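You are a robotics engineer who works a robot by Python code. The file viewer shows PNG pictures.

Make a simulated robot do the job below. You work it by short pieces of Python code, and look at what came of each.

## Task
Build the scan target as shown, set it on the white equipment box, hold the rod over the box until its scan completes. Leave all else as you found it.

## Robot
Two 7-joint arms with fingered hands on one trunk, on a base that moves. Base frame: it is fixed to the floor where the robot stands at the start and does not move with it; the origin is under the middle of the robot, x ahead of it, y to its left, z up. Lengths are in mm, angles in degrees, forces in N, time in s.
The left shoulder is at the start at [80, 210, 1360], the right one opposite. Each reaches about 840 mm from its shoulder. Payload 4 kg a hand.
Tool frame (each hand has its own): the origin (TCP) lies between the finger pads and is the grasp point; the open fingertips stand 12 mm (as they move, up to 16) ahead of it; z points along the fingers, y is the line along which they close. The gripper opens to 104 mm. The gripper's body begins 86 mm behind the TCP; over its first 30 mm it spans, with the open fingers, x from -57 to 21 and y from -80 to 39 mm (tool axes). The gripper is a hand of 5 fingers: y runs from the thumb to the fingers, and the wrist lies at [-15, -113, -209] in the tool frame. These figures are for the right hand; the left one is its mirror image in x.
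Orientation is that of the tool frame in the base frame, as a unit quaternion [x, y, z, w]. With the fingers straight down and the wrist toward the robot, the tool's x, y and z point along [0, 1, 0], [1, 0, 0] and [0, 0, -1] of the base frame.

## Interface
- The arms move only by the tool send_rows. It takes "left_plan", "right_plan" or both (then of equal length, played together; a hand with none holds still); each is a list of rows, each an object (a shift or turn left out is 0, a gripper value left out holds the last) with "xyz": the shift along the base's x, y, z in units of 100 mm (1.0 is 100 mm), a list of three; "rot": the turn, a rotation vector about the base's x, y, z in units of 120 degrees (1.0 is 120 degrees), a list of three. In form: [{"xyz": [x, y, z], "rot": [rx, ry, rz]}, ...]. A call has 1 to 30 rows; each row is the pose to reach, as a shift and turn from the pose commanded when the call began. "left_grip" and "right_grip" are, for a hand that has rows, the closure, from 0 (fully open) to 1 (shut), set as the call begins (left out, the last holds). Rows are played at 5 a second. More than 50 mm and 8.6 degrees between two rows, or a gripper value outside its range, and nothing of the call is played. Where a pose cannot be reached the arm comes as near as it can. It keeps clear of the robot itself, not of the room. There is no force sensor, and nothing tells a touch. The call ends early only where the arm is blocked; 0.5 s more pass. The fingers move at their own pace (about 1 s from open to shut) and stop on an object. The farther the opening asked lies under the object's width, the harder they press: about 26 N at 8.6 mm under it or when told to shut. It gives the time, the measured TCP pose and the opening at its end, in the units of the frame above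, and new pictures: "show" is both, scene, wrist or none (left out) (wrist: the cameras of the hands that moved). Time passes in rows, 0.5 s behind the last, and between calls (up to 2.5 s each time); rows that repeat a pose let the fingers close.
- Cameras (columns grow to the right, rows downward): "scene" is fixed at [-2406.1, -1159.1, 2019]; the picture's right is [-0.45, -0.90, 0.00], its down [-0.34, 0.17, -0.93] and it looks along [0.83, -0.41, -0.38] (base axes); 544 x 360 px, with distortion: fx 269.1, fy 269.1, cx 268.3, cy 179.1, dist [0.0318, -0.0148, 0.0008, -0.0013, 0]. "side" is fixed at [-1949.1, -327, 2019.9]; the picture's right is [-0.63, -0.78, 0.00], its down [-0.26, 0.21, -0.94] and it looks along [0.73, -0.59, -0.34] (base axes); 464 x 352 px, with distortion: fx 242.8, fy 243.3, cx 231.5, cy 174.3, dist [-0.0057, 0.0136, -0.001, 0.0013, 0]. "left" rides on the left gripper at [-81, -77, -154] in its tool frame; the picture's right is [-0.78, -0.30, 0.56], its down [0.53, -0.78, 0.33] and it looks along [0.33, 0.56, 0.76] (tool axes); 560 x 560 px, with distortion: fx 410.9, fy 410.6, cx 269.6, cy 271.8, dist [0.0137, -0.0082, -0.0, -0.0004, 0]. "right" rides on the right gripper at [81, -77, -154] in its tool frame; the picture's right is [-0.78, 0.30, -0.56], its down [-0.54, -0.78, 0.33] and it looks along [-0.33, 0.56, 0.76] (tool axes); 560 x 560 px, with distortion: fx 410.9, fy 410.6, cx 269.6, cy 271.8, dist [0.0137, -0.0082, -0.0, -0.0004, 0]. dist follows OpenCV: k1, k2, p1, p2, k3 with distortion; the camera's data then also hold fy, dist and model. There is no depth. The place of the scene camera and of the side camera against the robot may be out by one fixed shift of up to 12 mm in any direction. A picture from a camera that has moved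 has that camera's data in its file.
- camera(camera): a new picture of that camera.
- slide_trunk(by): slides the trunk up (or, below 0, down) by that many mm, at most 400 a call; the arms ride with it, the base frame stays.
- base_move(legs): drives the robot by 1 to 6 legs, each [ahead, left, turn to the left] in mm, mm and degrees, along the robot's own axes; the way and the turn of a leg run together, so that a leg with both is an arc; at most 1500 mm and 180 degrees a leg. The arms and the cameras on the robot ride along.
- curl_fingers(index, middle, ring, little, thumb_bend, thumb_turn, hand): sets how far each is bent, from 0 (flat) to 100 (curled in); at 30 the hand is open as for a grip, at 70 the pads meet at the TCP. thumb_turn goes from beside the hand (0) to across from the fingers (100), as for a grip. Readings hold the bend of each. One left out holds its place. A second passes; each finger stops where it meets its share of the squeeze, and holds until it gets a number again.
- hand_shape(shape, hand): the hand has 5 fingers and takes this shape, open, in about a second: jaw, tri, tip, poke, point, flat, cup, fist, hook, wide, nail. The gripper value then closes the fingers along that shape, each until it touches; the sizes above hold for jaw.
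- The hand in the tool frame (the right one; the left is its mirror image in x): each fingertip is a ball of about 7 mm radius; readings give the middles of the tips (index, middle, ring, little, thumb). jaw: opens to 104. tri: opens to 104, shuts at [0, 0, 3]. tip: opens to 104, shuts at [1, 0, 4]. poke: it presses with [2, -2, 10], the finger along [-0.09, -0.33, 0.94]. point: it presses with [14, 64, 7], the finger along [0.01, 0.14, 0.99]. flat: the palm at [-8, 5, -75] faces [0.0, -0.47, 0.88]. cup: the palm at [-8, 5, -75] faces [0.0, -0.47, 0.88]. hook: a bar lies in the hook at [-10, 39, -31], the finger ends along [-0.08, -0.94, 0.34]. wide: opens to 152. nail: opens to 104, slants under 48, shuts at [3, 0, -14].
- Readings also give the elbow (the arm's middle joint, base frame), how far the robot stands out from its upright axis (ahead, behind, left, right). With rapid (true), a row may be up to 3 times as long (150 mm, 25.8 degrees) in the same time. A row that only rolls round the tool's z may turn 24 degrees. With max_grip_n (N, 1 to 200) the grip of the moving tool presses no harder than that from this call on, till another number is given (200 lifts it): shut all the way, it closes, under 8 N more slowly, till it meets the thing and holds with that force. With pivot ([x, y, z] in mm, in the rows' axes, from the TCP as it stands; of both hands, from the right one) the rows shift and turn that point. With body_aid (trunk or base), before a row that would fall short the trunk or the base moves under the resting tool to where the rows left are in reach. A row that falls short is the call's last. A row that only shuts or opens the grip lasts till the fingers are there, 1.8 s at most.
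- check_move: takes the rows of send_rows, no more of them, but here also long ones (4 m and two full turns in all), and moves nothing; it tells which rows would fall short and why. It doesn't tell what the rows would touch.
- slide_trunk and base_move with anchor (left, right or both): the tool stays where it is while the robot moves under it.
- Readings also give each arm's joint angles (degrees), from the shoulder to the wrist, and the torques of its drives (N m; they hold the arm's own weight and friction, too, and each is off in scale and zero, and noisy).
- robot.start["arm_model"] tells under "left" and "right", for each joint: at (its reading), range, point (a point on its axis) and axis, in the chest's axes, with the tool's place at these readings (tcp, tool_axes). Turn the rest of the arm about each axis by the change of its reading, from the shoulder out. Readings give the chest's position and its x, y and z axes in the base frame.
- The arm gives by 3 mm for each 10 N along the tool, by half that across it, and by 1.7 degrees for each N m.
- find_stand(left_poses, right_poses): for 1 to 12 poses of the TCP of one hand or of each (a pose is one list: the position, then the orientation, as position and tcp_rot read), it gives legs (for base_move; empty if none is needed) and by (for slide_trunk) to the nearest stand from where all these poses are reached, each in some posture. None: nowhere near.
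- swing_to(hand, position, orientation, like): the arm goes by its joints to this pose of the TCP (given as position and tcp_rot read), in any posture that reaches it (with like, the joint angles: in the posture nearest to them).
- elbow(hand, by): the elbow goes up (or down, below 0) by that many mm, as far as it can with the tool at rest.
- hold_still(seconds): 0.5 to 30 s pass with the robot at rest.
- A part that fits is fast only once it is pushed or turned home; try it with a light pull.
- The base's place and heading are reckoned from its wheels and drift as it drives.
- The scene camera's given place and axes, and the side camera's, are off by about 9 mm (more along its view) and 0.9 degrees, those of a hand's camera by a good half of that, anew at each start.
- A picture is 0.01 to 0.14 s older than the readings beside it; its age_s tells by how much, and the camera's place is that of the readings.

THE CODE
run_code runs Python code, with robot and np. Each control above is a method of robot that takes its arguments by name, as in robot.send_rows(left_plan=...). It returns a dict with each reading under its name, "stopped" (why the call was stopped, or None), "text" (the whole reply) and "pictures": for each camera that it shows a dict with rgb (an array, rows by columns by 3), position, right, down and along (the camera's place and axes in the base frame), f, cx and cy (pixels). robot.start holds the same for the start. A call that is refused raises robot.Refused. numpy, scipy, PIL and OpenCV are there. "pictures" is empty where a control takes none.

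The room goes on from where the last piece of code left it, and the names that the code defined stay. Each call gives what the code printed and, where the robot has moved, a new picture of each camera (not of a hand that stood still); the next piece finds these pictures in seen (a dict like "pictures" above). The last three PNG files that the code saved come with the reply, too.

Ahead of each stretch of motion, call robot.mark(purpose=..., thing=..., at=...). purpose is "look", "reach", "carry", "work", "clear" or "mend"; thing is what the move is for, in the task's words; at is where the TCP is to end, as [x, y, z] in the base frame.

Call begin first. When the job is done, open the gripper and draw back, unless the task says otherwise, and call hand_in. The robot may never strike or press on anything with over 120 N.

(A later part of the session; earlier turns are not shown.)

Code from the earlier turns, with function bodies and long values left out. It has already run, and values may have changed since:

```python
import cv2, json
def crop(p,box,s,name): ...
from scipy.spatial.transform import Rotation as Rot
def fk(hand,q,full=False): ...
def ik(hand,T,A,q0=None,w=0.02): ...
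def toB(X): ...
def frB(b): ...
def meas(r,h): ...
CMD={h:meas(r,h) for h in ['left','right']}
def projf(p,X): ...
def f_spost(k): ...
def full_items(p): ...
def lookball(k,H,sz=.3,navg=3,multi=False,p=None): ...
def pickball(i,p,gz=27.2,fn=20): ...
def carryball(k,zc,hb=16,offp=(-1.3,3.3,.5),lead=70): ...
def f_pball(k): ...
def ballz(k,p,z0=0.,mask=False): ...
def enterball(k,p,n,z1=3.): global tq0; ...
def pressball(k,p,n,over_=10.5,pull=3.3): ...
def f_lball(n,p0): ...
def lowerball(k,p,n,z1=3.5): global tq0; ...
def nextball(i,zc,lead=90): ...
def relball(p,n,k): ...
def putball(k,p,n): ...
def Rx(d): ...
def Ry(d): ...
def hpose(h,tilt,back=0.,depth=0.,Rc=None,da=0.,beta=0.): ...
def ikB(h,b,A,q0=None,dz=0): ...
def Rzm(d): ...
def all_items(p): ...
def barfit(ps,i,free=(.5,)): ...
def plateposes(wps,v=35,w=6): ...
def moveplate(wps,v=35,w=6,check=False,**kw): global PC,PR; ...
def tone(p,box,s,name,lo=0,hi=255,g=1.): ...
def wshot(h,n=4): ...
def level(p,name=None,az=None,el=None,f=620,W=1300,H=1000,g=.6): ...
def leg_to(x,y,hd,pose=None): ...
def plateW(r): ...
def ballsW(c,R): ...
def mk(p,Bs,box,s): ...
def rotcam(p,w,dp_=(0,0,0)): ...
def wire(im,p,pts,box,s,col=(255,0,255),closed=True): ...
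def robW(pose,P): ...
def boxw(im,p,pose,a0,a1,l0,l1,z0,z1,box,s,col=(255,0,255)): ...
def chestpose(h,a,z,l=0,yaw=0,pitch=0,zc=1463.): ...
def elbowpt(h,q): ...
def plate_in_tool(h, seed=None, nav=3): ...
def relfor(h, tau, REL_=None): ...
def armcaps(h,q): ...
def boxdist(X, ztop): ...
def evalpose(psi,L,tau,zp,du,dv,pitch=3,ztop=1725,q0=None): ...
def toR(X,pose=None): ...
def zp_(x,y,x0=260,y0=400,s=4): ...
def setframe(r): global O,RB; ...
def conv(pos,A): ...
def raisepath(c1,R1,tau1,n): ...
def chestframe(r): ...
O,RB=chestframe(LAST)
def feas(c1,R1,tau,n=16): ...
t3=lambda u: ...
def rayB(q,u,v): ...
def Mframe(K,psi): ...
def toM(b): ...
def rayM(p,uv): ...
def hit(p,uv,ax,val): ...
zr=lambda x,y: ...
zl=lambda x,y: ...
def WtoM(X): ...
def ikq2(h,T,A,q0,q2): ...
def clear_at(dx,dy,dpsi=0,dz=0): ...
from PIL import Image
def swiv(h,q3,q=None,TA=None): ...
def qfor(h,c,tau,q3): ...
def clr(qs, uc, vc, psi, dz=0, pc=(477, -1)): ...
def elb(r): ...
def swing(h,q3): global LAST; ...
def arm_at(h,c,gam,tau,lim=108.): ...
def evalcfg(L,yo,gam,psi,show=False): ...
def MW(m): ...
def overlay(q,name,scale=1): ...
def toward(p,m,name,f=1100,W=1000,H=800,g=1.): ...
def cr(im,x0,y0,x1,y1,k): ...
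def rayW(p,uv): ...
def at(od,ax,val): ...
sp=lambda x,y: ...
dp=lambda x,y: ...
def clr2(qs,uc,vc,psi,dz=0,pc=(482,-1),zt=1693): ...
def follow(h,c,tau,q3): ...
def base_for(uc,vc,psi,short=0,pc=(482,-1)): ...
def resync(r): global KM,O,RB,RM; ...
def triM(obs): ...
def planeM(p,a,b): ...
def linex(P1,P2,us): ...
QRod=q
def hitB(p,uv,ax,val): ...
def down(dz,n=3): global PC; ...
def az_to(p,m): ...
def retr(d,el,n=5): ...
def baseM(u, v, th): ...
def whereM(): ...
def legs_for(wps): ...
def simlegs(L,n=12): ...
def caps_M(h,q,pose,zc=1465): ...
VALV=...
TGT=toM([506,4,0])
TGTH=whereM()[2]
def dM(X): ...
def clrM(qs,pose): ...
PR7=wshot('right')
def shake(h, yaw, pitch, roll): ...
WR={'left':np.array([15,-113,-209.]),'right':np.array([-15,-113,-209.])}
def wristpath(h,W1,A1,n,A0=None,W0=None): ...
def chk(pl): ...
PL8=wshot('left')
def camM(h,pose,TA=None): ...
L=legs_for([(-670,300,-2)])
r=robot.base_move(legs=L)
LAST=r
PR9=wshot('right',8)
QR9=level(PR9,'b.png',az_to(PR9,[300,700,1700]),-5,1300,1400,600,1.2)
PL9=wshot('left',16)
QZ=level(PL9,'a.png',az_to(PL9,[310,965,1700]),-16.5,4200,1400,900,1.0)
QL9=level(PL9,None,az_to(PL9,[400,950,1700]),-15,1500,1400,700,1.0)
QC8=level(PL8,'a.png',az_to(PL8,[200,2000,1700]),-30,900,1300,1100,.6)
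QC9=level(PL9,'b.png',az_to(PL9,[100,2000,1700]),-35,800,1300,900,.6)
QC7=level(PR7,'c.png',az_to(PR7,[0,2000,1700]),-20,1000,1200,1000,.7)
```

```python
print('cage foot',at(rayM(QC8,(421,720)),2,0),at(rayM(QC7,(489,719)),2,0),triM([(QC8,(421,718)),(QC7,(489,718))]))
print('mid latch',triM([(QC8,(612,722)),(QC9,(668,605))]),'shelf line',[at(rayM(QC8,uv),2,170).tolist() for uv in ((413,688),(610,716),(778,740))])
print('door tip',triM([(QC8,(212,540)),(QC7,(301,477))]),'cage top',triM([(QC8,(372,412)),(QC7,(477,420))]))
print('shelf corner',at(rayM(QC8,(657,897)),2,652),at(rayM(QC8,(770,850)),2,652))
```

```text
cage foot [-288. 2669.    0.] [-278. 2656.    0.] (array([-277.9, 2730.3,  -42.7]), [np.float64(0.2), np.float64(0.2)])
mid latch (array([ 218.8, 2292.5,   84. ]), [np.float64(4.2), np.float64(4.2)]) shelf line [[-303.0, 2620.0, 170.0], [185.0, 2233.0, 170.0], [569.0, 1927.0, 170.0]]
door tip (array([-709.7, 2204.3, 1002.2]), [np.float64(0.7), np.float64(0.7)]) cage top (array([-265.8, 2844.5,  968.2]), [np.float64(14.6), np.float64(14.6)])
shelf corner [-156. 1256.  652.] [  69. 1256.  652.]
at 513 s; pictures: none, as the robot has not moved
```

```python
def sidegrasp(h,yaw,tau,beta=0):
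    # z ahead-down, y ahead-up, index side inward
    A=np.array([[0,1,0],[1,0,0],[0,0,-1]],float).T
    return Rzm(yaw)@Ry(-tau)@A@Ry(beta)
def elbows(h,T,A,q3s=(-30,-15,0,15)):
    out=[]
    q,e,m=ik(h,T-[0,0,1459],A,LAST[h+'_joint angles'])
    for q3 in q3s:
        qq=swiv(h,q3,q); out.append((qq.round().astype(int).tolist(),(fk(h,qq,True)[2][3]+[0,0,1465]).round().astype(int).tolist()))
    return out
for yaw,wy in ((0,200),(-30,280),(-45,300),(0,120)):
    A1=sidegrasp('left',yaw,30)
    for wx in (400,430,460,490,520):
        P=wristpath('left',[wx,wy,1836],A1,20); t=chk({'left':P}); print(yaw,wy,wx,P[-1][0].round(),t[:150].replace('\n',' '),elbows('left',*P[-1],(0,)))
```

```text
0 200 400 [ 602.  185. 1712.] every row is in reach [([-2, 109, 0, 61, -2, -103, 0], [367, 201, 1543])]
0 200 430 [ 632.  185. 1712.] every row is in reach [([-2, 110, 0, 54, -2, -97, 0], [365, 202, 1548])]
0 200 460 [ 662.  185. 1712.] every row is in reach [([-2, 112, 0, 46, -2, -90, 1], [363, 203, 1557])]
0 200 490 [ 692.  185. 1712.] every row is in reach [([-2, 114, 0, 36, -2, -83, 1], [358, 204, 1572])]
0 200 520 [ 722.  185. 1712.] left hand would fall short: row 17, 18, 19, 20 (row 17: the arm would meet the robot's body; short by 4.0 mm and 2.0 degrees; no clear posture reaches [([-2, 119, 0, 22, -1, -74, 1], [348, 204, 1595])]
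-30 280 400 [ 568.  166. 1712.] every row is in reach [([12, 109, 0, 60, 39, -104, -8], [361, 272, 1544])]
-30 280 430 [ 598.  166. 1712.] every row is in reach [([11, 110, 0, 52, 38, -99, -12], [360, 266, 1550])]
-30 280 460 [ 628.  166. 1712.] every row is in reach [([10, 112, 0, 44, 36, -94, -15], [358, 262, 1560])]
-30 280 490 [ 658.  166. 1712.] every row is in reach [([9, 115, 0, 33, 36, -88, -19], [353, 257, 1575])]
-30 280 520 [ 688.  166. 1712.] left hand would fall short: row 16, 17, 18, 19, 20 (row 16: the arm would meet the robot's body; short by 12.0 mm and 7.0 degrees; no clear posture re [([9, 121, 0, 19, 36, -80, -24], [342, 252, 1601])]
-45 300 400 [ 532.  146. 1712.] every row is in reach [([15, 109, 0, 58, 56, -107, -11], [356, 288, 1545])]
-45 300 430 [ 562.  146. 1712.] every row is in reach [([14, 110, 0, 51, 54, -103, -16], [356, 281, 1551])]
-45 300 460 [ 592.  146. 1712.] every row is in reach [([13, 112, 0, 43, 52, -99, -21], [354, 276, 1562])]
-45 300 490 [ 622.  146. 1712.] left hand would fall short: row 19, 20 (row 19: the arm would meet the robot's body; short by 8.0 mm and 4.0 degrees; no clear posture reaches the las [([12, 116, 0, 32, 51, -94, -27], [349, 270, 1578])]
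-45 300 520 [ 652.  146. 1712.] left hand would fall short: row 16, 17, 18, 19, 20 (row 16: the arm would meet the robot's body; short by 14.0 mm and 7.0 degrees; no clear posture re [([11, 122, 0, 16, 50, -87, -34], [337, 264, 1606])]
0 120 400 [ 602.  105. 1712.] every row is in reach [([-16, 109, 0, 58, -15, -101, 3], [356, 132, 1545])]
0 120 430 [ 632.  105. 1712.] every row is in reach [([-15, 110, 0, 51, -13, -95, 5], [356, 139, 1551])]
0 120 460 [ 662.  105. 1712.] every row is in reach [([-13, 112, 0, 42, -12, -89, 6], [354, 145, 1562])]
0 120 490 [ 692.  105. 1712.] left hand would fall short: row 18, 19, 20 (row 18: the arm would meet the robot's body; short by 7.0 mm and 3.0 degrees; no clear posture reaches the [([-13, 116, 0, 32, -12, -81, 7], [349, 151, 1578])]
0 120 520 [ 722.  105. 1712.] left hand would fall short: row 15, 16, 17, 18, 19, 20 (row 15: the arm would meet the robot's body; short by 8.0 mm and 3.0 degrees; no clear posture [([-12, 122, 0, 16, -11, -72, 8], [337, 158, 1606])]
at 513 s; pictures: scene, side
```

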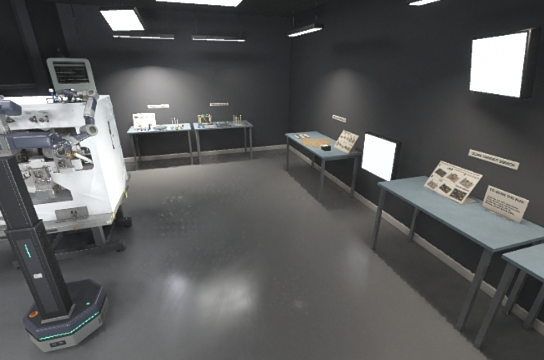

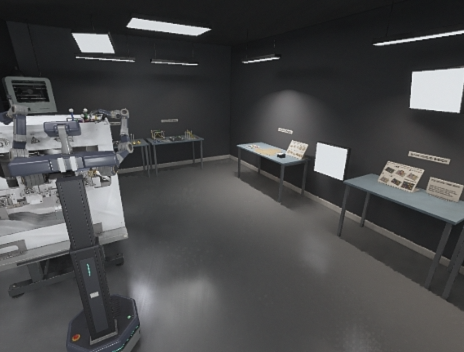

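```python
def dM(X):
    box=np.linalg.norm(np.c_[np.maximum(np.maximum(-15-X[:,0],X[:,0]-900),0),np.maximum(np.maximum(-X[:,1],X[:,1]-1138),0),np.maximum(X[:,2]-1690,0)],axis=1)
    lip=np.linalg.norm(np.c_[np.maximum(np.maximum(-17-X[:,0],X[:,0]-5),0),np.maximum(np.maximum(25-X[:,1],X[:,1]-1138),0),np.maximum(X[:,2]-1711,0)],axis=1)
    val=np.min([np.hypot(np.maximum(np.maximum(ut-X[:,0],X[:,0]),0),np.maximum(np.hypot(X[:,1]-vv,X[:,2]-1598)-rr,0)) for vv,ut,rr in VALV],axis=0)
    Y=(X-TGT)@Rzm(TGTH); tg=np.linalg.norm(np.c_[np.maximum(abs(Y[:,0])-105,0),np.maximum(abs(Y[:,1])-150,0),np.maximum(X[:,2]-1830,0)],axis=1)
    return np.c_[np.minimum(box,lip),val,tg]
VALV=[(310,-92,24),(310,-108,6),(392,-82,14),(535,-85,22),(620,-120,32),(715,-120,32),(840,-115,30)]
def floorclr(p):
    c=np.array(p[:2]); segs=[((-710,2200),(-280,2680)),((-280,2680),(750,1800))]; out=[]
    for a,b in segs:
        a,b=np.array(a,float),np.array(b,float); t=np.clip((c-a)@(b-a)/((b-a)@(b-a)),0,1); out.append(round(np.linalg.norm(c-a-t*(b-a))-300))
    out.append(round(np.hypot(max(-160-c[0],0),max(c[1]-1260,0))-300)); return out
qs={h:np.array(LAST[h+'_joint angles']) for h in ('left','right')}
L=legs_for([(-740,1250,-12),(-420,1760,-52),(60,1850,-92)]); print(np.round(L))
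for p in simlegs(L,5): print(np.round(p),clrM(qs,p),floorclr(p))
print(projf(camM('left',(60,1850,-92)),np.array([[178,955,1711],[265,959,1711],[443,970,1711],[500,1061,1700]])).round())
```

```text
[[-194.  949.  -10.]
 [   1.  619.  -40.]
 [  64.  498.  -40.]]
[-692.  479.   -4.] {'left': [94, 128, 493], 'right': [166, 158, 187]} [1421, 1641, 232]
[-713.  671.   -6.] {'left': [103, 180, 646], 'right': [195, 190, 253]} [1229, 1509, 253]
[-729.  864.   -8.] {'left': [109, 292, 806], 'right': [219, 167, 354]} [1036, 1372, 269]
[-737. 1058.  -10.] {'left': [204, 435, 969], 'right': [235, 187, 471]} [843, 1231, 277]
[-739. 1251.  -12.] {'left': [352, 592, 1133], 'right': [245, 213, 590]} [649, 1085, 279]
[-705. 1370.  -20.] {'left': [366, 632, 1158], 'right': [250, 243, 664]} [530, 972, 256]
[-654. 1483.  -28.] {'left': [383, 666, 1177], 'right': [247, 277, 735]} [419, 853, 242]
[-589. 1588.  -36.] {'left': [402, 689, 1191], 'right': [238, 313, 802]} [324, 731, 240]
[-509. 1683.  -44.] {'left': [411, 705, 1193], 'right': [234, 352, 866]} [255, 607, 248]
[-417. 1765.  -52.] {'left': [406, 716, 1189], 'right': [234, 391, 924]} [224, 485, 267]
[-327. 1810.  -60.] {'left': [368, 697, 1155], 'right': [232, 416, 955]} [246, 392, 275]
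[-232. 1843.  -68.] {'left': [323, 676, 1115], 'right': [230, 438, 978]} [294, 306, 287]
[-133. 1861.  -76.] {'left': [270, 651, 1071], 'right': [227, 459, 999]} [355, 227, 301]
[ -33. 1866.  -84.] {'left': [213, 624, 1022], 'right': [224, 478, 1016]} [427, 158, 306]
[  67. 1857.  -92.] {'left': [154, 595, 967], 'right': [221, 494, 1018]} [508, 100, 297]
[[571. 674.]
 [523. 548.]
 [446. 353.]
 [371. 297.]]
at 513 s; pictures: none, as the robot has not moved
```

```python
RP=np.array([[178,955,1711],[265,959,1711],[443,970,1711],[500,1061,1700]])
for p in ((-60,1840,-92),(-100,1820,-90),(-40,1820,-97),(0,1800,-100)):
    print(p,projf(camM('left',p),RP).round().tolist(),clrM(qs,p),floorclr(p))
```

```text
(-60, 1840, -92) [[505.0, 507.0], [467.0, 409.0], [406.0, 255.0], [337.0, 200.0]] {'left': [139, 506, 921], 'right': [276, 491, 1038]} [424, 196, 280]
(-100, 1820, -90) [[495.0, 497.0], [460.0, 400.0], [403.0, 248.0], [335.0, 191.0]] {'left': [133, 490, 910], 'right': [276, 473, 1022]} [408, 237, 260]
(-40, 1820, -97) [[460.0, 447.0], [423.0, 355.0], [360.0, 204.0], [285.0, 149.0]] {'left': [100, 454, 867], 'right': [290, 493, 1042]} [453, 198, 260]
(0, 1800, -100) [[443.0, 448.0], [402.0, 352.0], [335.0, 194.0], [251.0, 136.0]] {'left': [78, 433, 833], 'right': [273, 481, 1029]} [496, 187, 240]
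at 513 s; pictures: none, as the robot has not moved
```

```python
L=legs_for([(-740,1250,-12),(-440,1750,-54),(-20,1840,-95)]); print(np.round(L))
print(min(min(min(v) for v in clrM(qs,p).values()) for p in simlegs(L,8)),np.min([floorclr(p) for p in simlegs(L,8)],axis=0))
robot.mark(purpose='reach',thing='the rod, from the left side of the box',at=[float(x) for x in MW([300,1250,1780]).round()])
r=robot.base_move(legs=L); LAST=r; print(r['stopped'],r['clock'],r['robot x, y, heading']); resync(r); print(whereM())
PL10=wshot('left',12); PR10=wshot('right',6)
QL10=level(PL10,'a.png',az_to(PL10,[340,980,1700]),-25,1500,1400,900,1.0)
```

```text
[[-194.  949.  -10.]
 [ -21.  600.  -42.]
 [  26.  442.  -41.]]
90 [222 160 222]
None 524.5 [781.3, 902.9, -105.0]
[ -33.8 1827.4  -93.2]
at 524 s; pictures: scene, right, left, side, a.png
```

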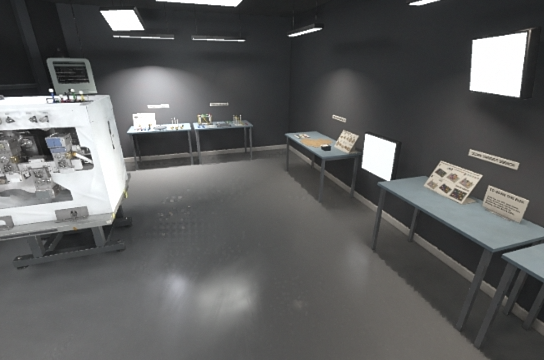

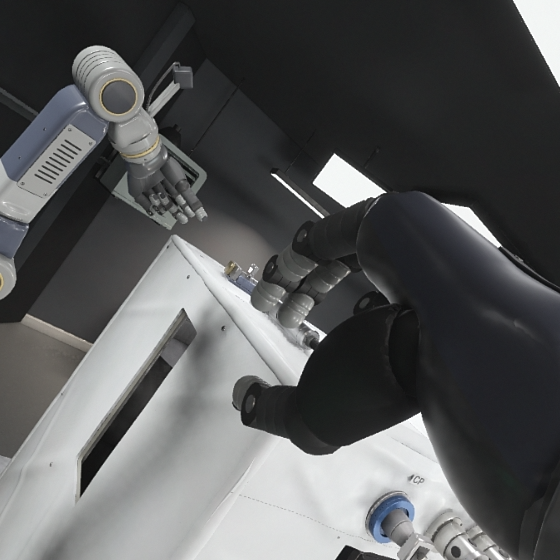

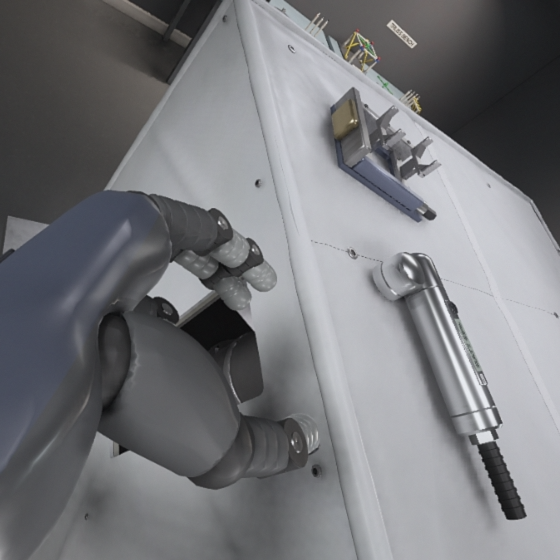

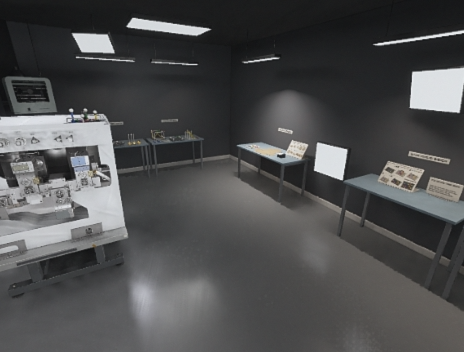

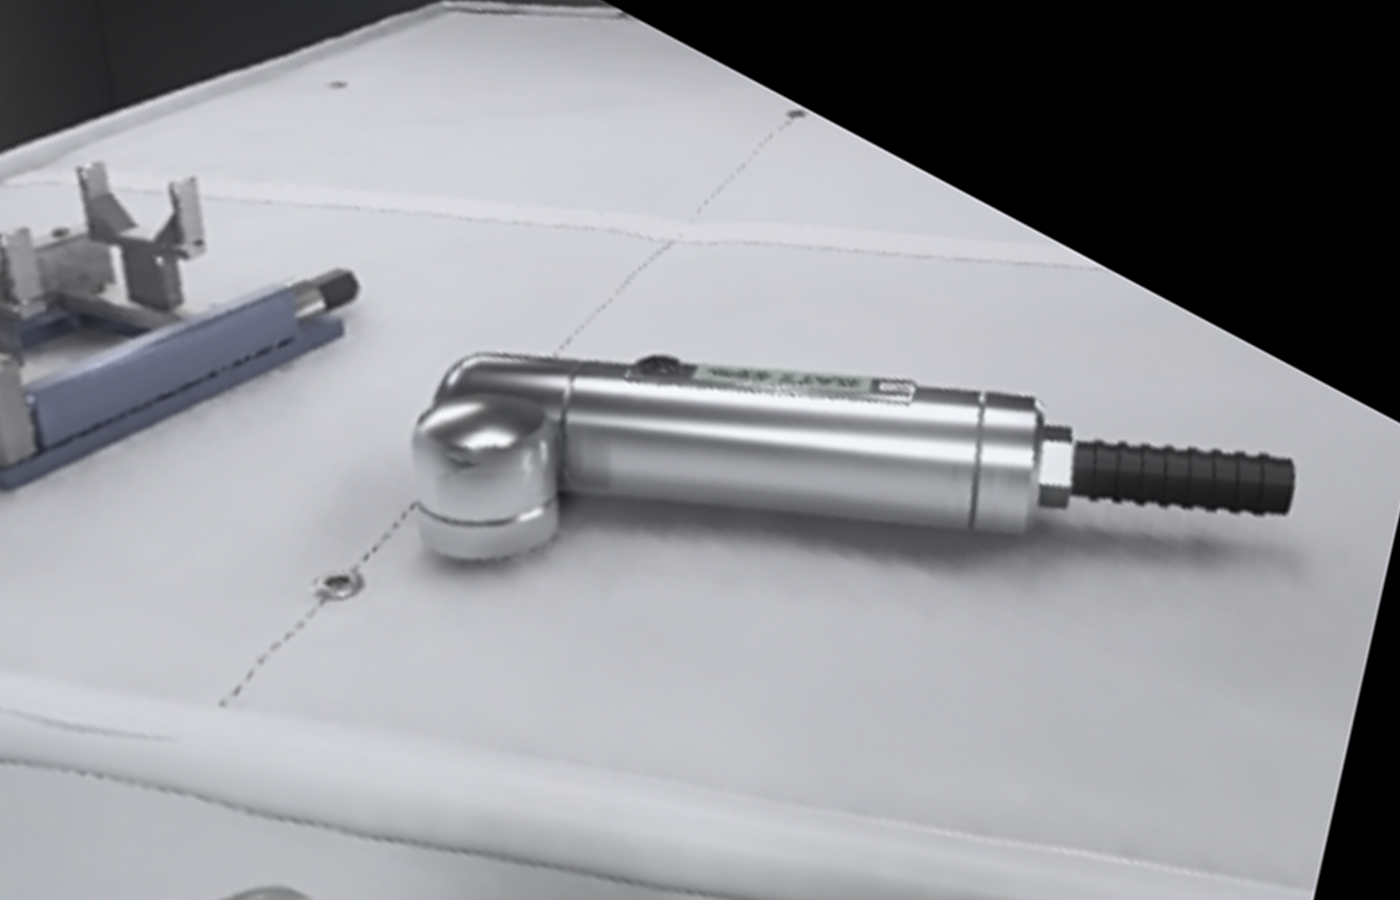

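```python
PL10=wshot('left',24)
print(toM(toB(PL10['position'])).round())
print('tip',triM([(QL9,(381,503)),(QL10,(1290,487))]),'collar',triM([(QL9,(497,447)),(QL10,(1075,472))]),'disp',triM([(QZ,(790,335)),(QL10,(785,379))]),'dome',triM([(QZ,(865,265)),(QL10,(485,432))]))
print('grommet',at(rayM(QL10,(338,583)),2,1686),'edge',[at(rayM(QL10,uv),2,1690).tolist() for uv in ((0,675),(700,780),(1310,893))])
for z in (1708,1712): print(z,[at(rayM(QL10,uv),2,z).tolist() for uv in ((1290,487),(1075,472),(1040,468),(978,462),(568,430),(485,470))])
def ortho(p,z,u0,u1,v0,v1,s,name,g=1.):
    U,V=np.meshgrid(np.arange(u0,u1,1/s),np.arange(v1,v0,-1/s)); X=MW(np.c_[U.ravel(),V.ravel(),np.full(U.size,z)]); uv=projf(p,X).reshape(*U.shape,2).astype(np.float32)
    im=cv2.remap(p['rgb'],uv[...,0],uv[...,1],cv2.INTER_CUBIC); im=np.clip(255*(im/255.)**g,0,255).astype(np.uint8); Image.fromarray(im).save(name); return im
ortho(PL10,1736,260,420,920,1010,8,'a.png')
QZ2=level(PL10,'b.png',az_to(PL10,[380,980,1700]),-23.5,4000,1400,800,1.0)
```

```text
[ 240. 1369. 1915.]
tip (array([ 169.1,  943.7, 1717.2]), [np.float64(1.6), np.float64(1.6)]) collar (array([ 232.9,  944.1, 1717.8]), [np.float64(1.9), np.float64(1.9)]) disp (array([ 319.6,  953.4, 1740.3]), [np.float64(1.1), np.float64(1.1)]) dome (array([ 400.8,  994.9, 1730.6]), [np.float64(2.2), np.float64(2.2)])
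grommet [ 445. 1014. 1686.] edge [[506.0, 1087.0, 1690.0], [313.0, 1085.0, 1690.0], [175.0, 1090.0, 1690.0]]
1708 [[167.0, 921.0, 1708.0], [231.0, 927.0, 1708.0], [242.0, 926.0, 1708.0], [262.0, 927.0, 1708.0], [397.0, 936.0, 1708.0], [413.0, 971.0, 1708.0]]
1712 [[168.0, 930.0, 1712.0], [232.0, 935.0, 1712.0], [242.0, 935.0, 1712.0], [261.0, 935.0, 1712.0], [394.0, 944.0, 1712.0], [409.0, 979.0, 1712.0]]
at 524 s; pictures: a.png, b.png
```

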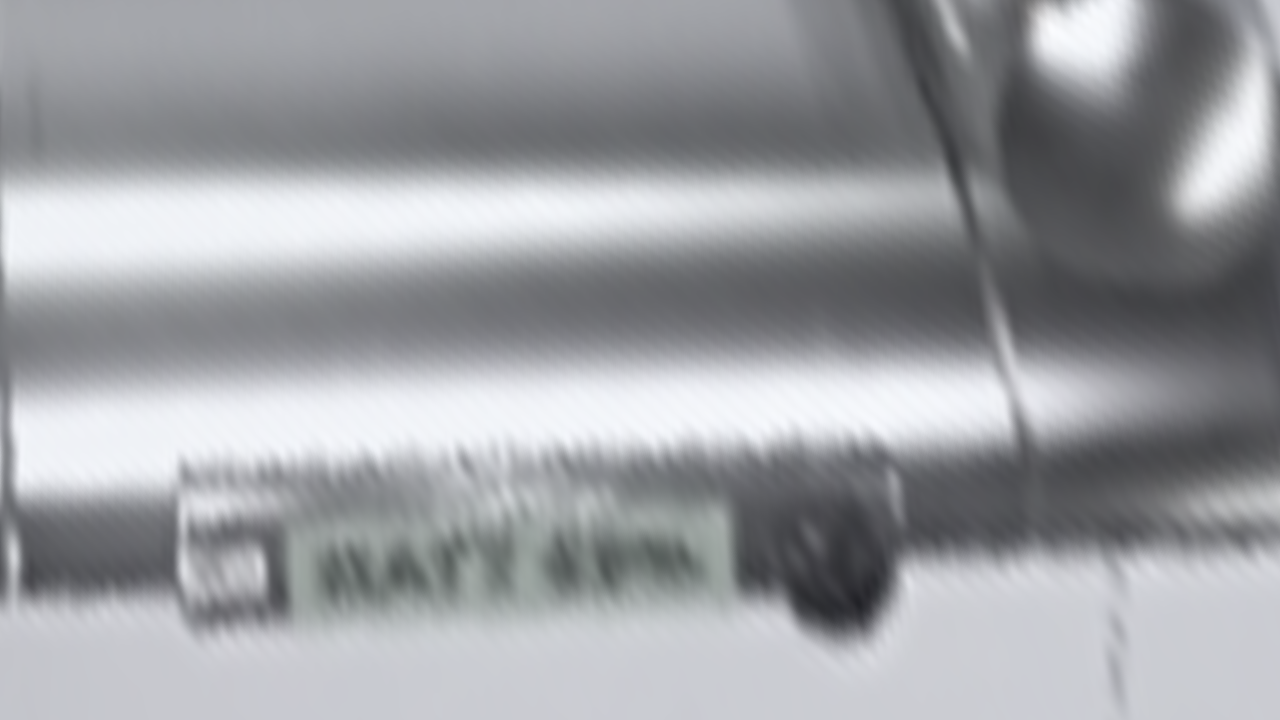

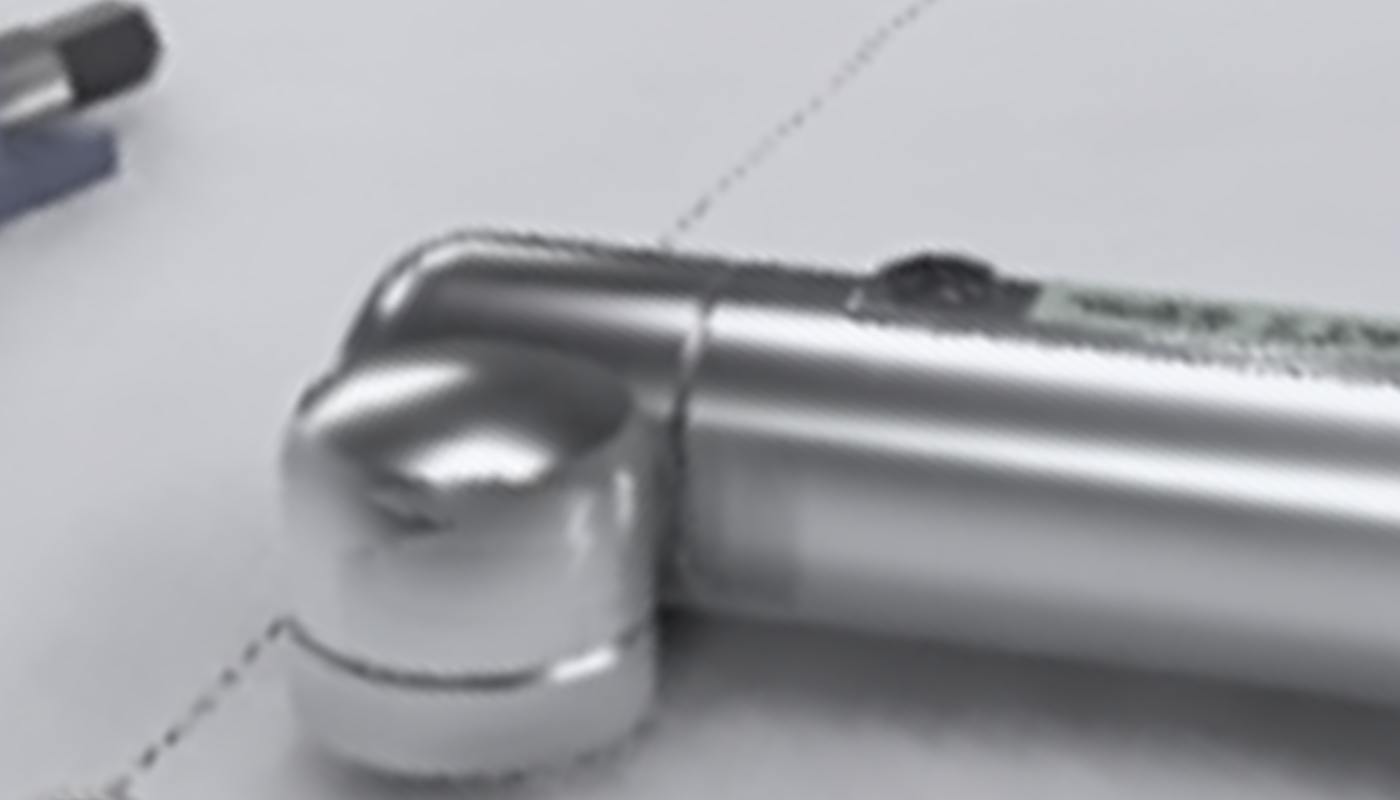

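```python
print(LAST['right_bend'],LAST['right_fingertips'],LAST['left_bend'],LAST['left_fingertips'])
TAUG,BETG=31,38
AG=sidegrasp('right',-2,TAUG,BETG); print(AG.round(2))
nR=14
PRt=wristpath('right',[440,-210,1848],AG,nR); PLt=wristpath('left',[350,270,1845],shake('left',-10,-30,12),nR)
print(Rot.from_matrix(AG@CMD['right'][1].T).magnitude()*57.3,PRt[-1][0].round(),PLt[-1][0].round(),chk({'left':PLt,'right':PRt})[:400])
print(elbows('right',*PRt[-1],(-10,0,10)))
print([toM(p).round().tolist() for p,a in PRt[::3]])
print('edge outer',[at(rayM(QL10,uv),2,1680).tolist() for uv in ((0,757),(500,840),(880,895))],'from right cam corner',)
Image.fromarray(PR10['rgb']).resize((1120,1120),Image.LANCZOS).save('a.png')
```

```text
[58.0, 58.0, 95.0, 96.0, 57.0, 100.0] [[8.8, 23.4, 4.0], [-9.7, 23.4, 4.1], [-25.4, -6.6, -55.8], [-36.3, -7.4, -62.2], [-0.1, -23.8, 2.7]] [47.0, 47.0, 95.0, 96.0, 49.0, 100.0] [[-9.4, 36.8, 4.2], [8.9, 37.8, 3.9], [24.5, -7.3, -56.0], [36.3, -8.0, -62.5], [0.0, -37.1, 2.8]]
[[-0.29  0.86  0.43]
 [ 0.8  -0.03  0.6 ]
 [ 0.53  0.52 -0.68]]
69.00907128150531 [ 622.  -76. 1773.] [ 552.  350. 1942.] right hand would fall short: row 11, 12, 13, 14 (row 11: joint 5, 7 at its end (1 is at the shoulder); short by 8.0 mm and 7.0 degrees; another posture of the arm reaches the last pose; with body_aid the robot looks for a place from which the rows are in reach)
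[([10, 123, -10, 19, -121, 74, 178], [335, -257, 1612]), ([8, 123, 0, 19, -132, 75, 177], [337, -244, 1611]), ([6, 123, 10, 19, -143, 77, 175], [338, -230, 1612])]
[[-220.0, 1325.0, 1757.0], [-187.0, 1287.0, 1772.0], [-165.0, 1254.0, 1779.0], [-152.0, 1228.0, 1780.0], [-145.0, 1212.0, 1774.0]]
edge outer [[493.0, 1107.0, 1680.0], [357.0, 1106.0, 1680.0], [267.0, 1102.0, 1680.0]] from right cam corner
at 524 s; pictures: scene, side, a.png
```

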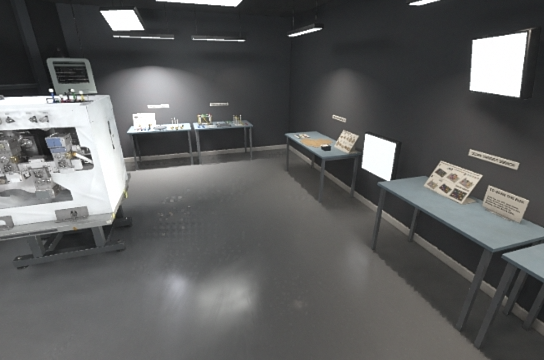

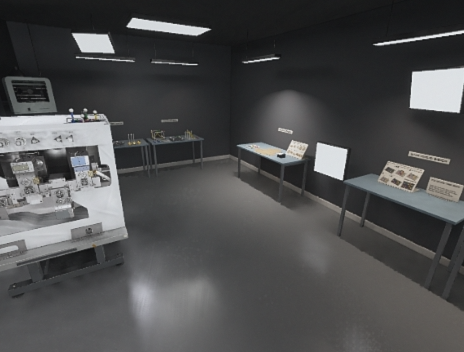

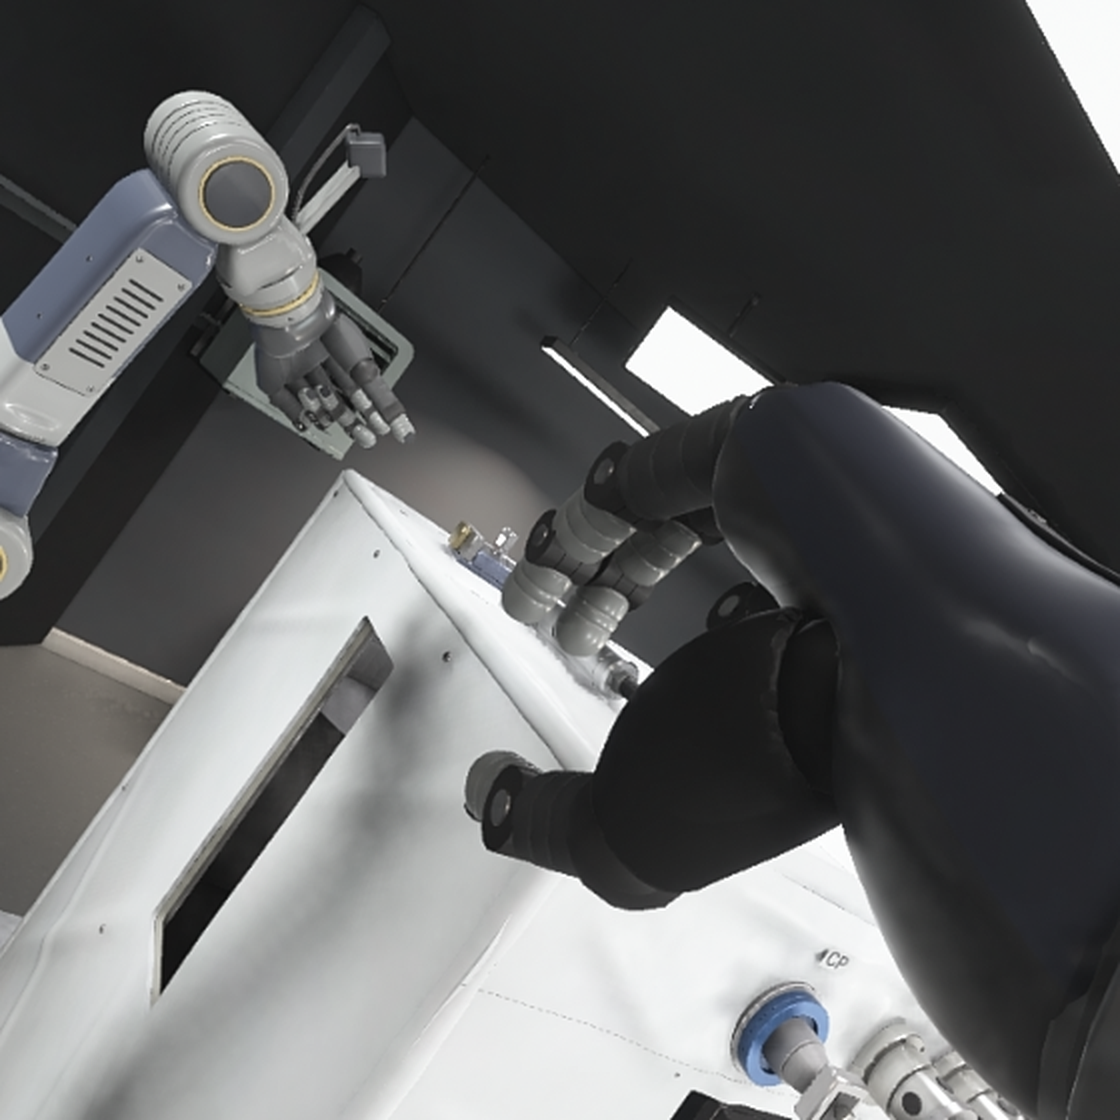

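```python
W1=np.array([445,-205,1846.]); T1=W1-AG@WR['right']
q,e,m=ik('right',T1-[0,0,1459],AG,[5,112,0,45,48,-80,0]); q=swiv('right',-5,q); print(T1.round(),q.round(),e)
q0=np.array(LAST['right_joint angles'])
for u in np.linspace(0,1,9):
    qq=q0+(q-q0)*u; T,A=fk('right',qq); print(toM(T+[0,0,1459]).round(),(T+[0,0,1459]).round(),clrM({'right':qq},whereM()))
```

```text
[ 627.  -71. 1771.] [  2. 113.  -5.  47.  33. -84.  26.] 0.005226752920382329
[-222. 1334. 1749.] [ 503. -160. 1749.] {'right': [258, 479, 1024]}
[-202. 1325. 1859.] [ 511. -139. 1859.] {'right': [289, 514, 1017]}
[-223. 1319. 1955.] [ 518. -161. 1955.] {'right': [351, 546, 1030]}
[-270. 1298. 2015.] [ 542. -206. 2015.] {'right': [382, 551, 1036]}
[-313. 1255. 2027.] [ 588. -246. 2027.] {'right': [376, 547, 1017]}
[-322. 1200. 1994.] [ 643. -252. 1994.] {'right': [363, 521, 968]}
[-286. 1158. 1929.] [ 682. -214. 1929.] {'right': [313, 449, 903]}
[-215. 1157. 1849.] [ 680. -143. 1849.] {'right': [228, 370, 855]}
[-140. 1206. 1771.] [ 627.  -71. 1771.] {'right': [132, 346, 865]}
at 524 s; pictures: none, as the robot has not moved
```

```python
robot.mark(purpose='reach',thing='the rod: turn the right hand into its grip pose',at=[float(x) for x in frB(T1).round()])
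r=robot.swing_to(hand='right',position=frB(T1).tolist(),orientation=Rot.from_matrix(RB@AG).as_quat().tolist(),like=q.tolist()); LAST=r; CMD['right']=(T1,AG)
pm,am=meas(r,'right'); print(r['stopped'],r['clock'],(pm-T1).round(1),Rot.from_matrix(am@AG.T).as_rotvec(degrees=True).round(1)); elb(r)
r=robot.curl_fingers(hand='right',index=45,middle=45,ring=43,little=41,thumb_bend=47); LAST=r; print(r['right_bend'],r['right_fingertips'],r['right_opening'])
PR11=wshot('right',12)
QR11=level(PR11,'a.png',az_to(PR11,[280,960,1700]),-18,1500,1400,800,1.0)
```

```text
None 529.8 [-0.1  0.5  4.1] [-0.2  0.2 -0.3]
left [20.1, 111.1, -13.7, 68.0, -8.4, -112.5, 102.9] [ 343.  311. 1558.]
right [3.9, 112.5, -8.3, 48.9, 36.2, -84.1, 28.2] [ 359. -235. 1564.]
[45.0, 45.0, 79.0, 81.0, 47.0, 100.0] [[5.6, 39.0, 4.1], [-10.9, 39.9, 4.4], [-27.1, 2.8, -28.4], [-39.2, 1.5, -39.0], [-2.4, -38.2, 2.8]] 62.5
at 531 s; pictures: scene, right, side, a.png
```

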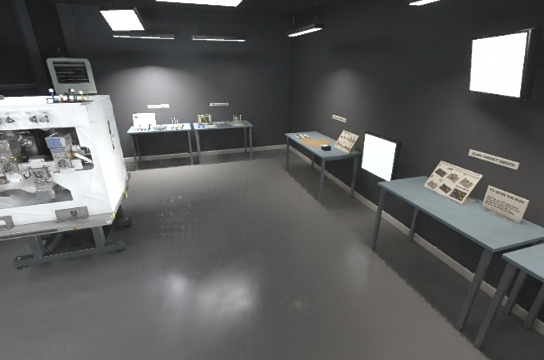

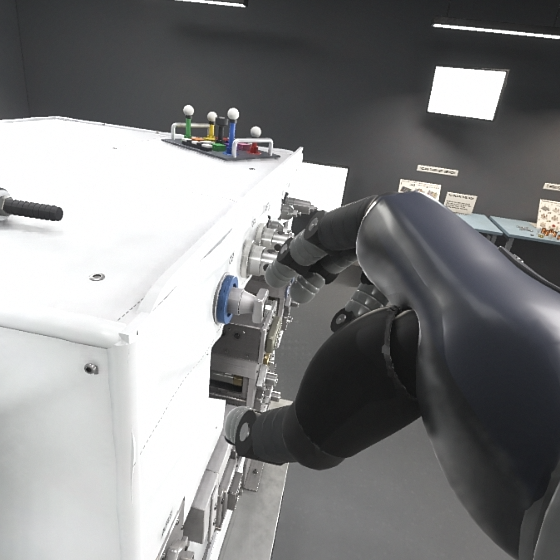

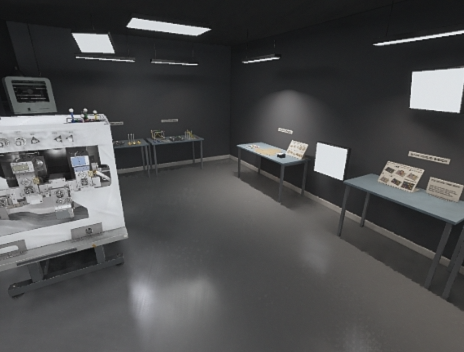

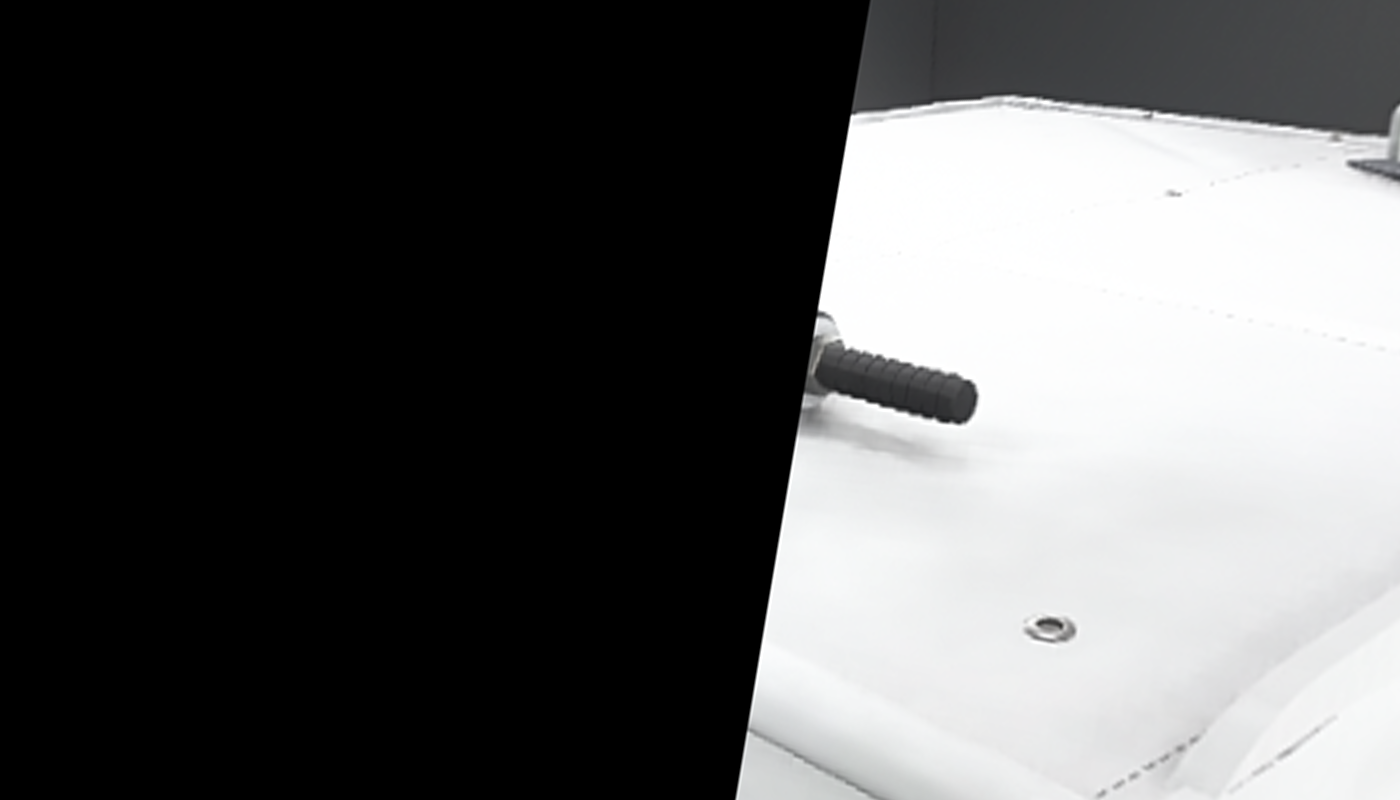

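```python
tip,e1=triM([(QR11,(963,402)),(QL10,(1291,487))]); col,e2=triM([(QR11,(826,362)),(QL10,(1076,472))]); print(tip,e1,col,e2)
print('corner',at(rayM(PR11,(130,335)),2,1690),'edge',[at(rayM(QR11,uv),2,1680).tolist() for uv in ((748,730),(868,798))],'lip',[at(rayM(PR11,uv),2,1709).tolist() for uv in ((134,308),(220,218),(300,149))])
def cylfit(p,a1,a2,b1,b2,R):
    # two silhouette lines -> axis line (machine frame)
    n1,d1=planeM(p,a1,a2); n2,d2=planeM(p,b1,b2); o=rayM(p,a1)[0]; mid=rayM(p,(np.array(a1)+a2+np.array(b1)+b2)/4)[1]
    n1*=np.sign(n1@mid); n2*=np.sign(n2@mid); ax=np.cross(n1,n2); ax/=np.linalg.norm(ax); ax*=np.sign(ax[0])
    P=o+np.linalg.solve(np.array([n1,n2,ax]),[R,R,0]); return P,ax
for R in (22,23,24):
    P,ax=cylfit(QL10,(575,360),(975,392),(575,491),(975,528),R); print(R,[(P+ax*(u-P[0])/ax[0]).round(1).tolist() for u in (260,330,400)])
crop(PR11,(140,90,320,180),7,'a.png')
```

```text
[ 167.7  929.2 1711.9] [np.float64(0.0), np.float64(0.0)] [ 231.2  936.7 1714.1] [np.float64(1.2), np.float64(1.2)]
corner [ -18. 1108. 1690.] edge [[92.0, 1117.0, 1680.0], [49.0, 1119.0, 1680.0]] lip [[-16.0, 1097.0, 1709.0], [-11.0, 836.0, 1709.0], [-33.0, 50.0, 1709.0]]
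22 [[260.0, 920.0, 1705.5], [330.0, 926.1, 1706.9], [400.0, 932.2, 1708.2]]
23 [[260.0, 899.5, 1696.0], [330.0, 905.6, 1697.4], [400.0, 911.7, 1698.7]]
24 [[260.0, 879.0, 1686.5], [330.0, 885.1, 1687.8], [400.0, 891.2, 1689.2]]
at 531 s; pictures: a.png
```

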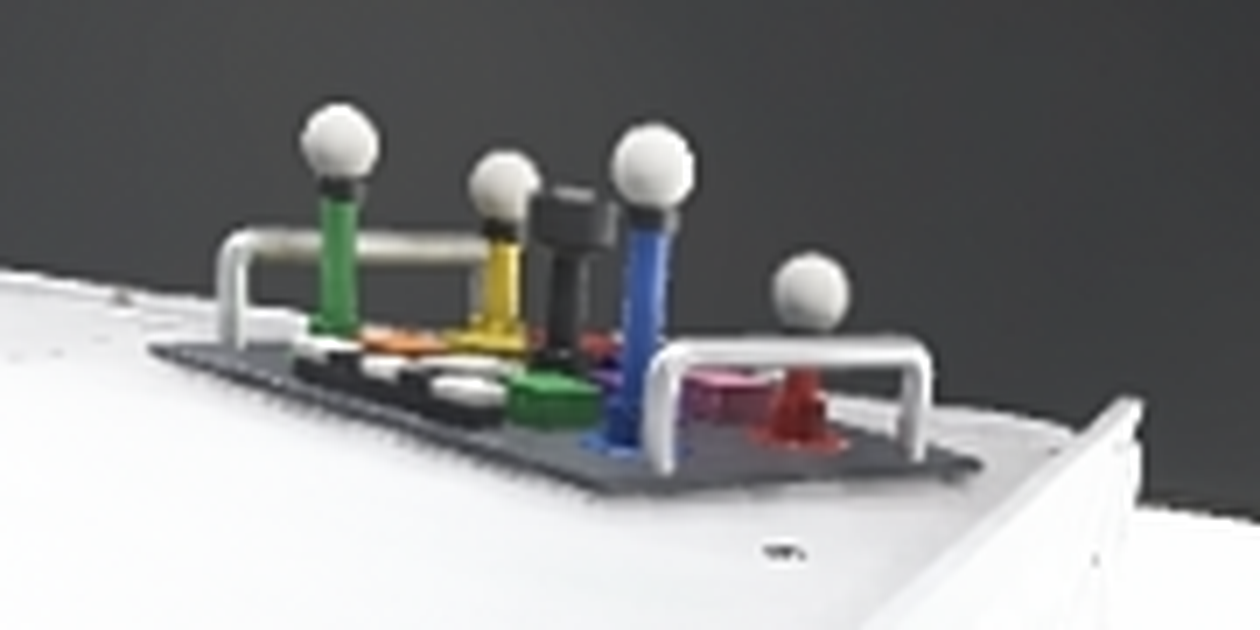

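```python
def dM(X):
    box=np.linalg.norm(np.c_[np.maximum(np.maximum(-18-X[:,0],X[:,0]-900),0),np.maximum(np.maximum(-X[:,1],X[:,1]-VL),0),np.maximum(X[:,2]-1692,0)],axis=1)
    lip=np.linalg.norm(np.c_[np.maximum(np.maximum(-20-X[:,0],X[:,0]-5),0),np.maximum(np.maximum(25-X[:,1],X[:,1]-VL),0),np.maximum(X[:,2]-1711,0)],axis=1)
    val=np.min([np.hypot(np.maximum(np.maximum(ut-X[:,0],X[:,0]),0),np.maximum(np.hypot(X[:,1]-vv,X[:,2]-1598)-rr,0)) for vv,ut,rr in VALV],axis=0)
    Y=(X-TGT)@Rzm(TGTH); tg=np.linalg.norm(np.c_[np.maximum(abs(Y[:,0])-105,0),np.maximum(abs(Y[:,1])-150,0),np.maximum(X[:,2]-1825,0)],axis=1)
    cr_=np.linalg.norm(np.c_[np.maximum(np.maximum(540-X[:,0],X[:,0]-730),0),np.maximum(np.maximum(820-X[:,1],X[:,1]-1020),0),np.maximum(X[:,2]-1780,0)],axis=1)
    return np.c_[np.minimum(box,lip),val,tg,cr_]
VL=1116
qs={h:np.array(LAST[h+'_joint angles']) for h in ('left','right')}
L=legs_for([(342,1636,-85)]); print(np.round(L))
for p in simlegs(L,5): print(np.round(p),clrM(qs,p),floorclr(p))
robot.mark(purpose='reach',thing='the rod',at=[float(x) for x in MW([328,1002,1772]).round()])
r=robot.base_move(legs=L); LAST=r; print(r['stopped'],r['clock'],r['robot x, y, heading']); resync(r); print(whereM()); print(r['right_bend'],r['right_fingertips'],r['right_opening'])
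PR12=wshot('right',12)
Image.fromarray(PR12['rgb']).resize((1120,1120),Image.LANCZOS).save('a.png')
```

```text
[[197. 372.   8.]]
[  39. 1785.  -92.] {'left': [113, 532, 894, 221], 'right': [65, 309, 800, 580]} [535, 173, 225]
[ 113. 1744.  -90.] {'left': [91, 580, 894, 156], 'right': [62, 276, 742, 481]} [617, 156, 184]
[ 188. 1706.  -88.] {'left': [75, 633, 906, 123], 'right': [68, 275, 697, 383]} [698, 137, 146]
[ 264. 1670.  -87.] {'left': [65, 693, 930, 98], 'right': [68, 309, 666, 286]} [779, 115, 110]
[ 341. 1636.  -85.] {'left': [62, 750, 961, 83], 'right': [63, 340, 653, 190]} [859, 90, 76]
None 534.3 [1102.7, 637.2, -96.9]
[ 339.7 1636.1  -85.3]
[45.0, 45.0, 43.0, 55.0, 47.0, 100.0] [[5.6, 39.0, 4.1], [-10.9, 39.9, 4.4], [-27.6, 43.0, 0.7], [-38.6, 29.0, -12.2], [-2.4, -38.2, 2.8]] 62.5
at 534 s; pictures: scene, right, left, side, a.png
```

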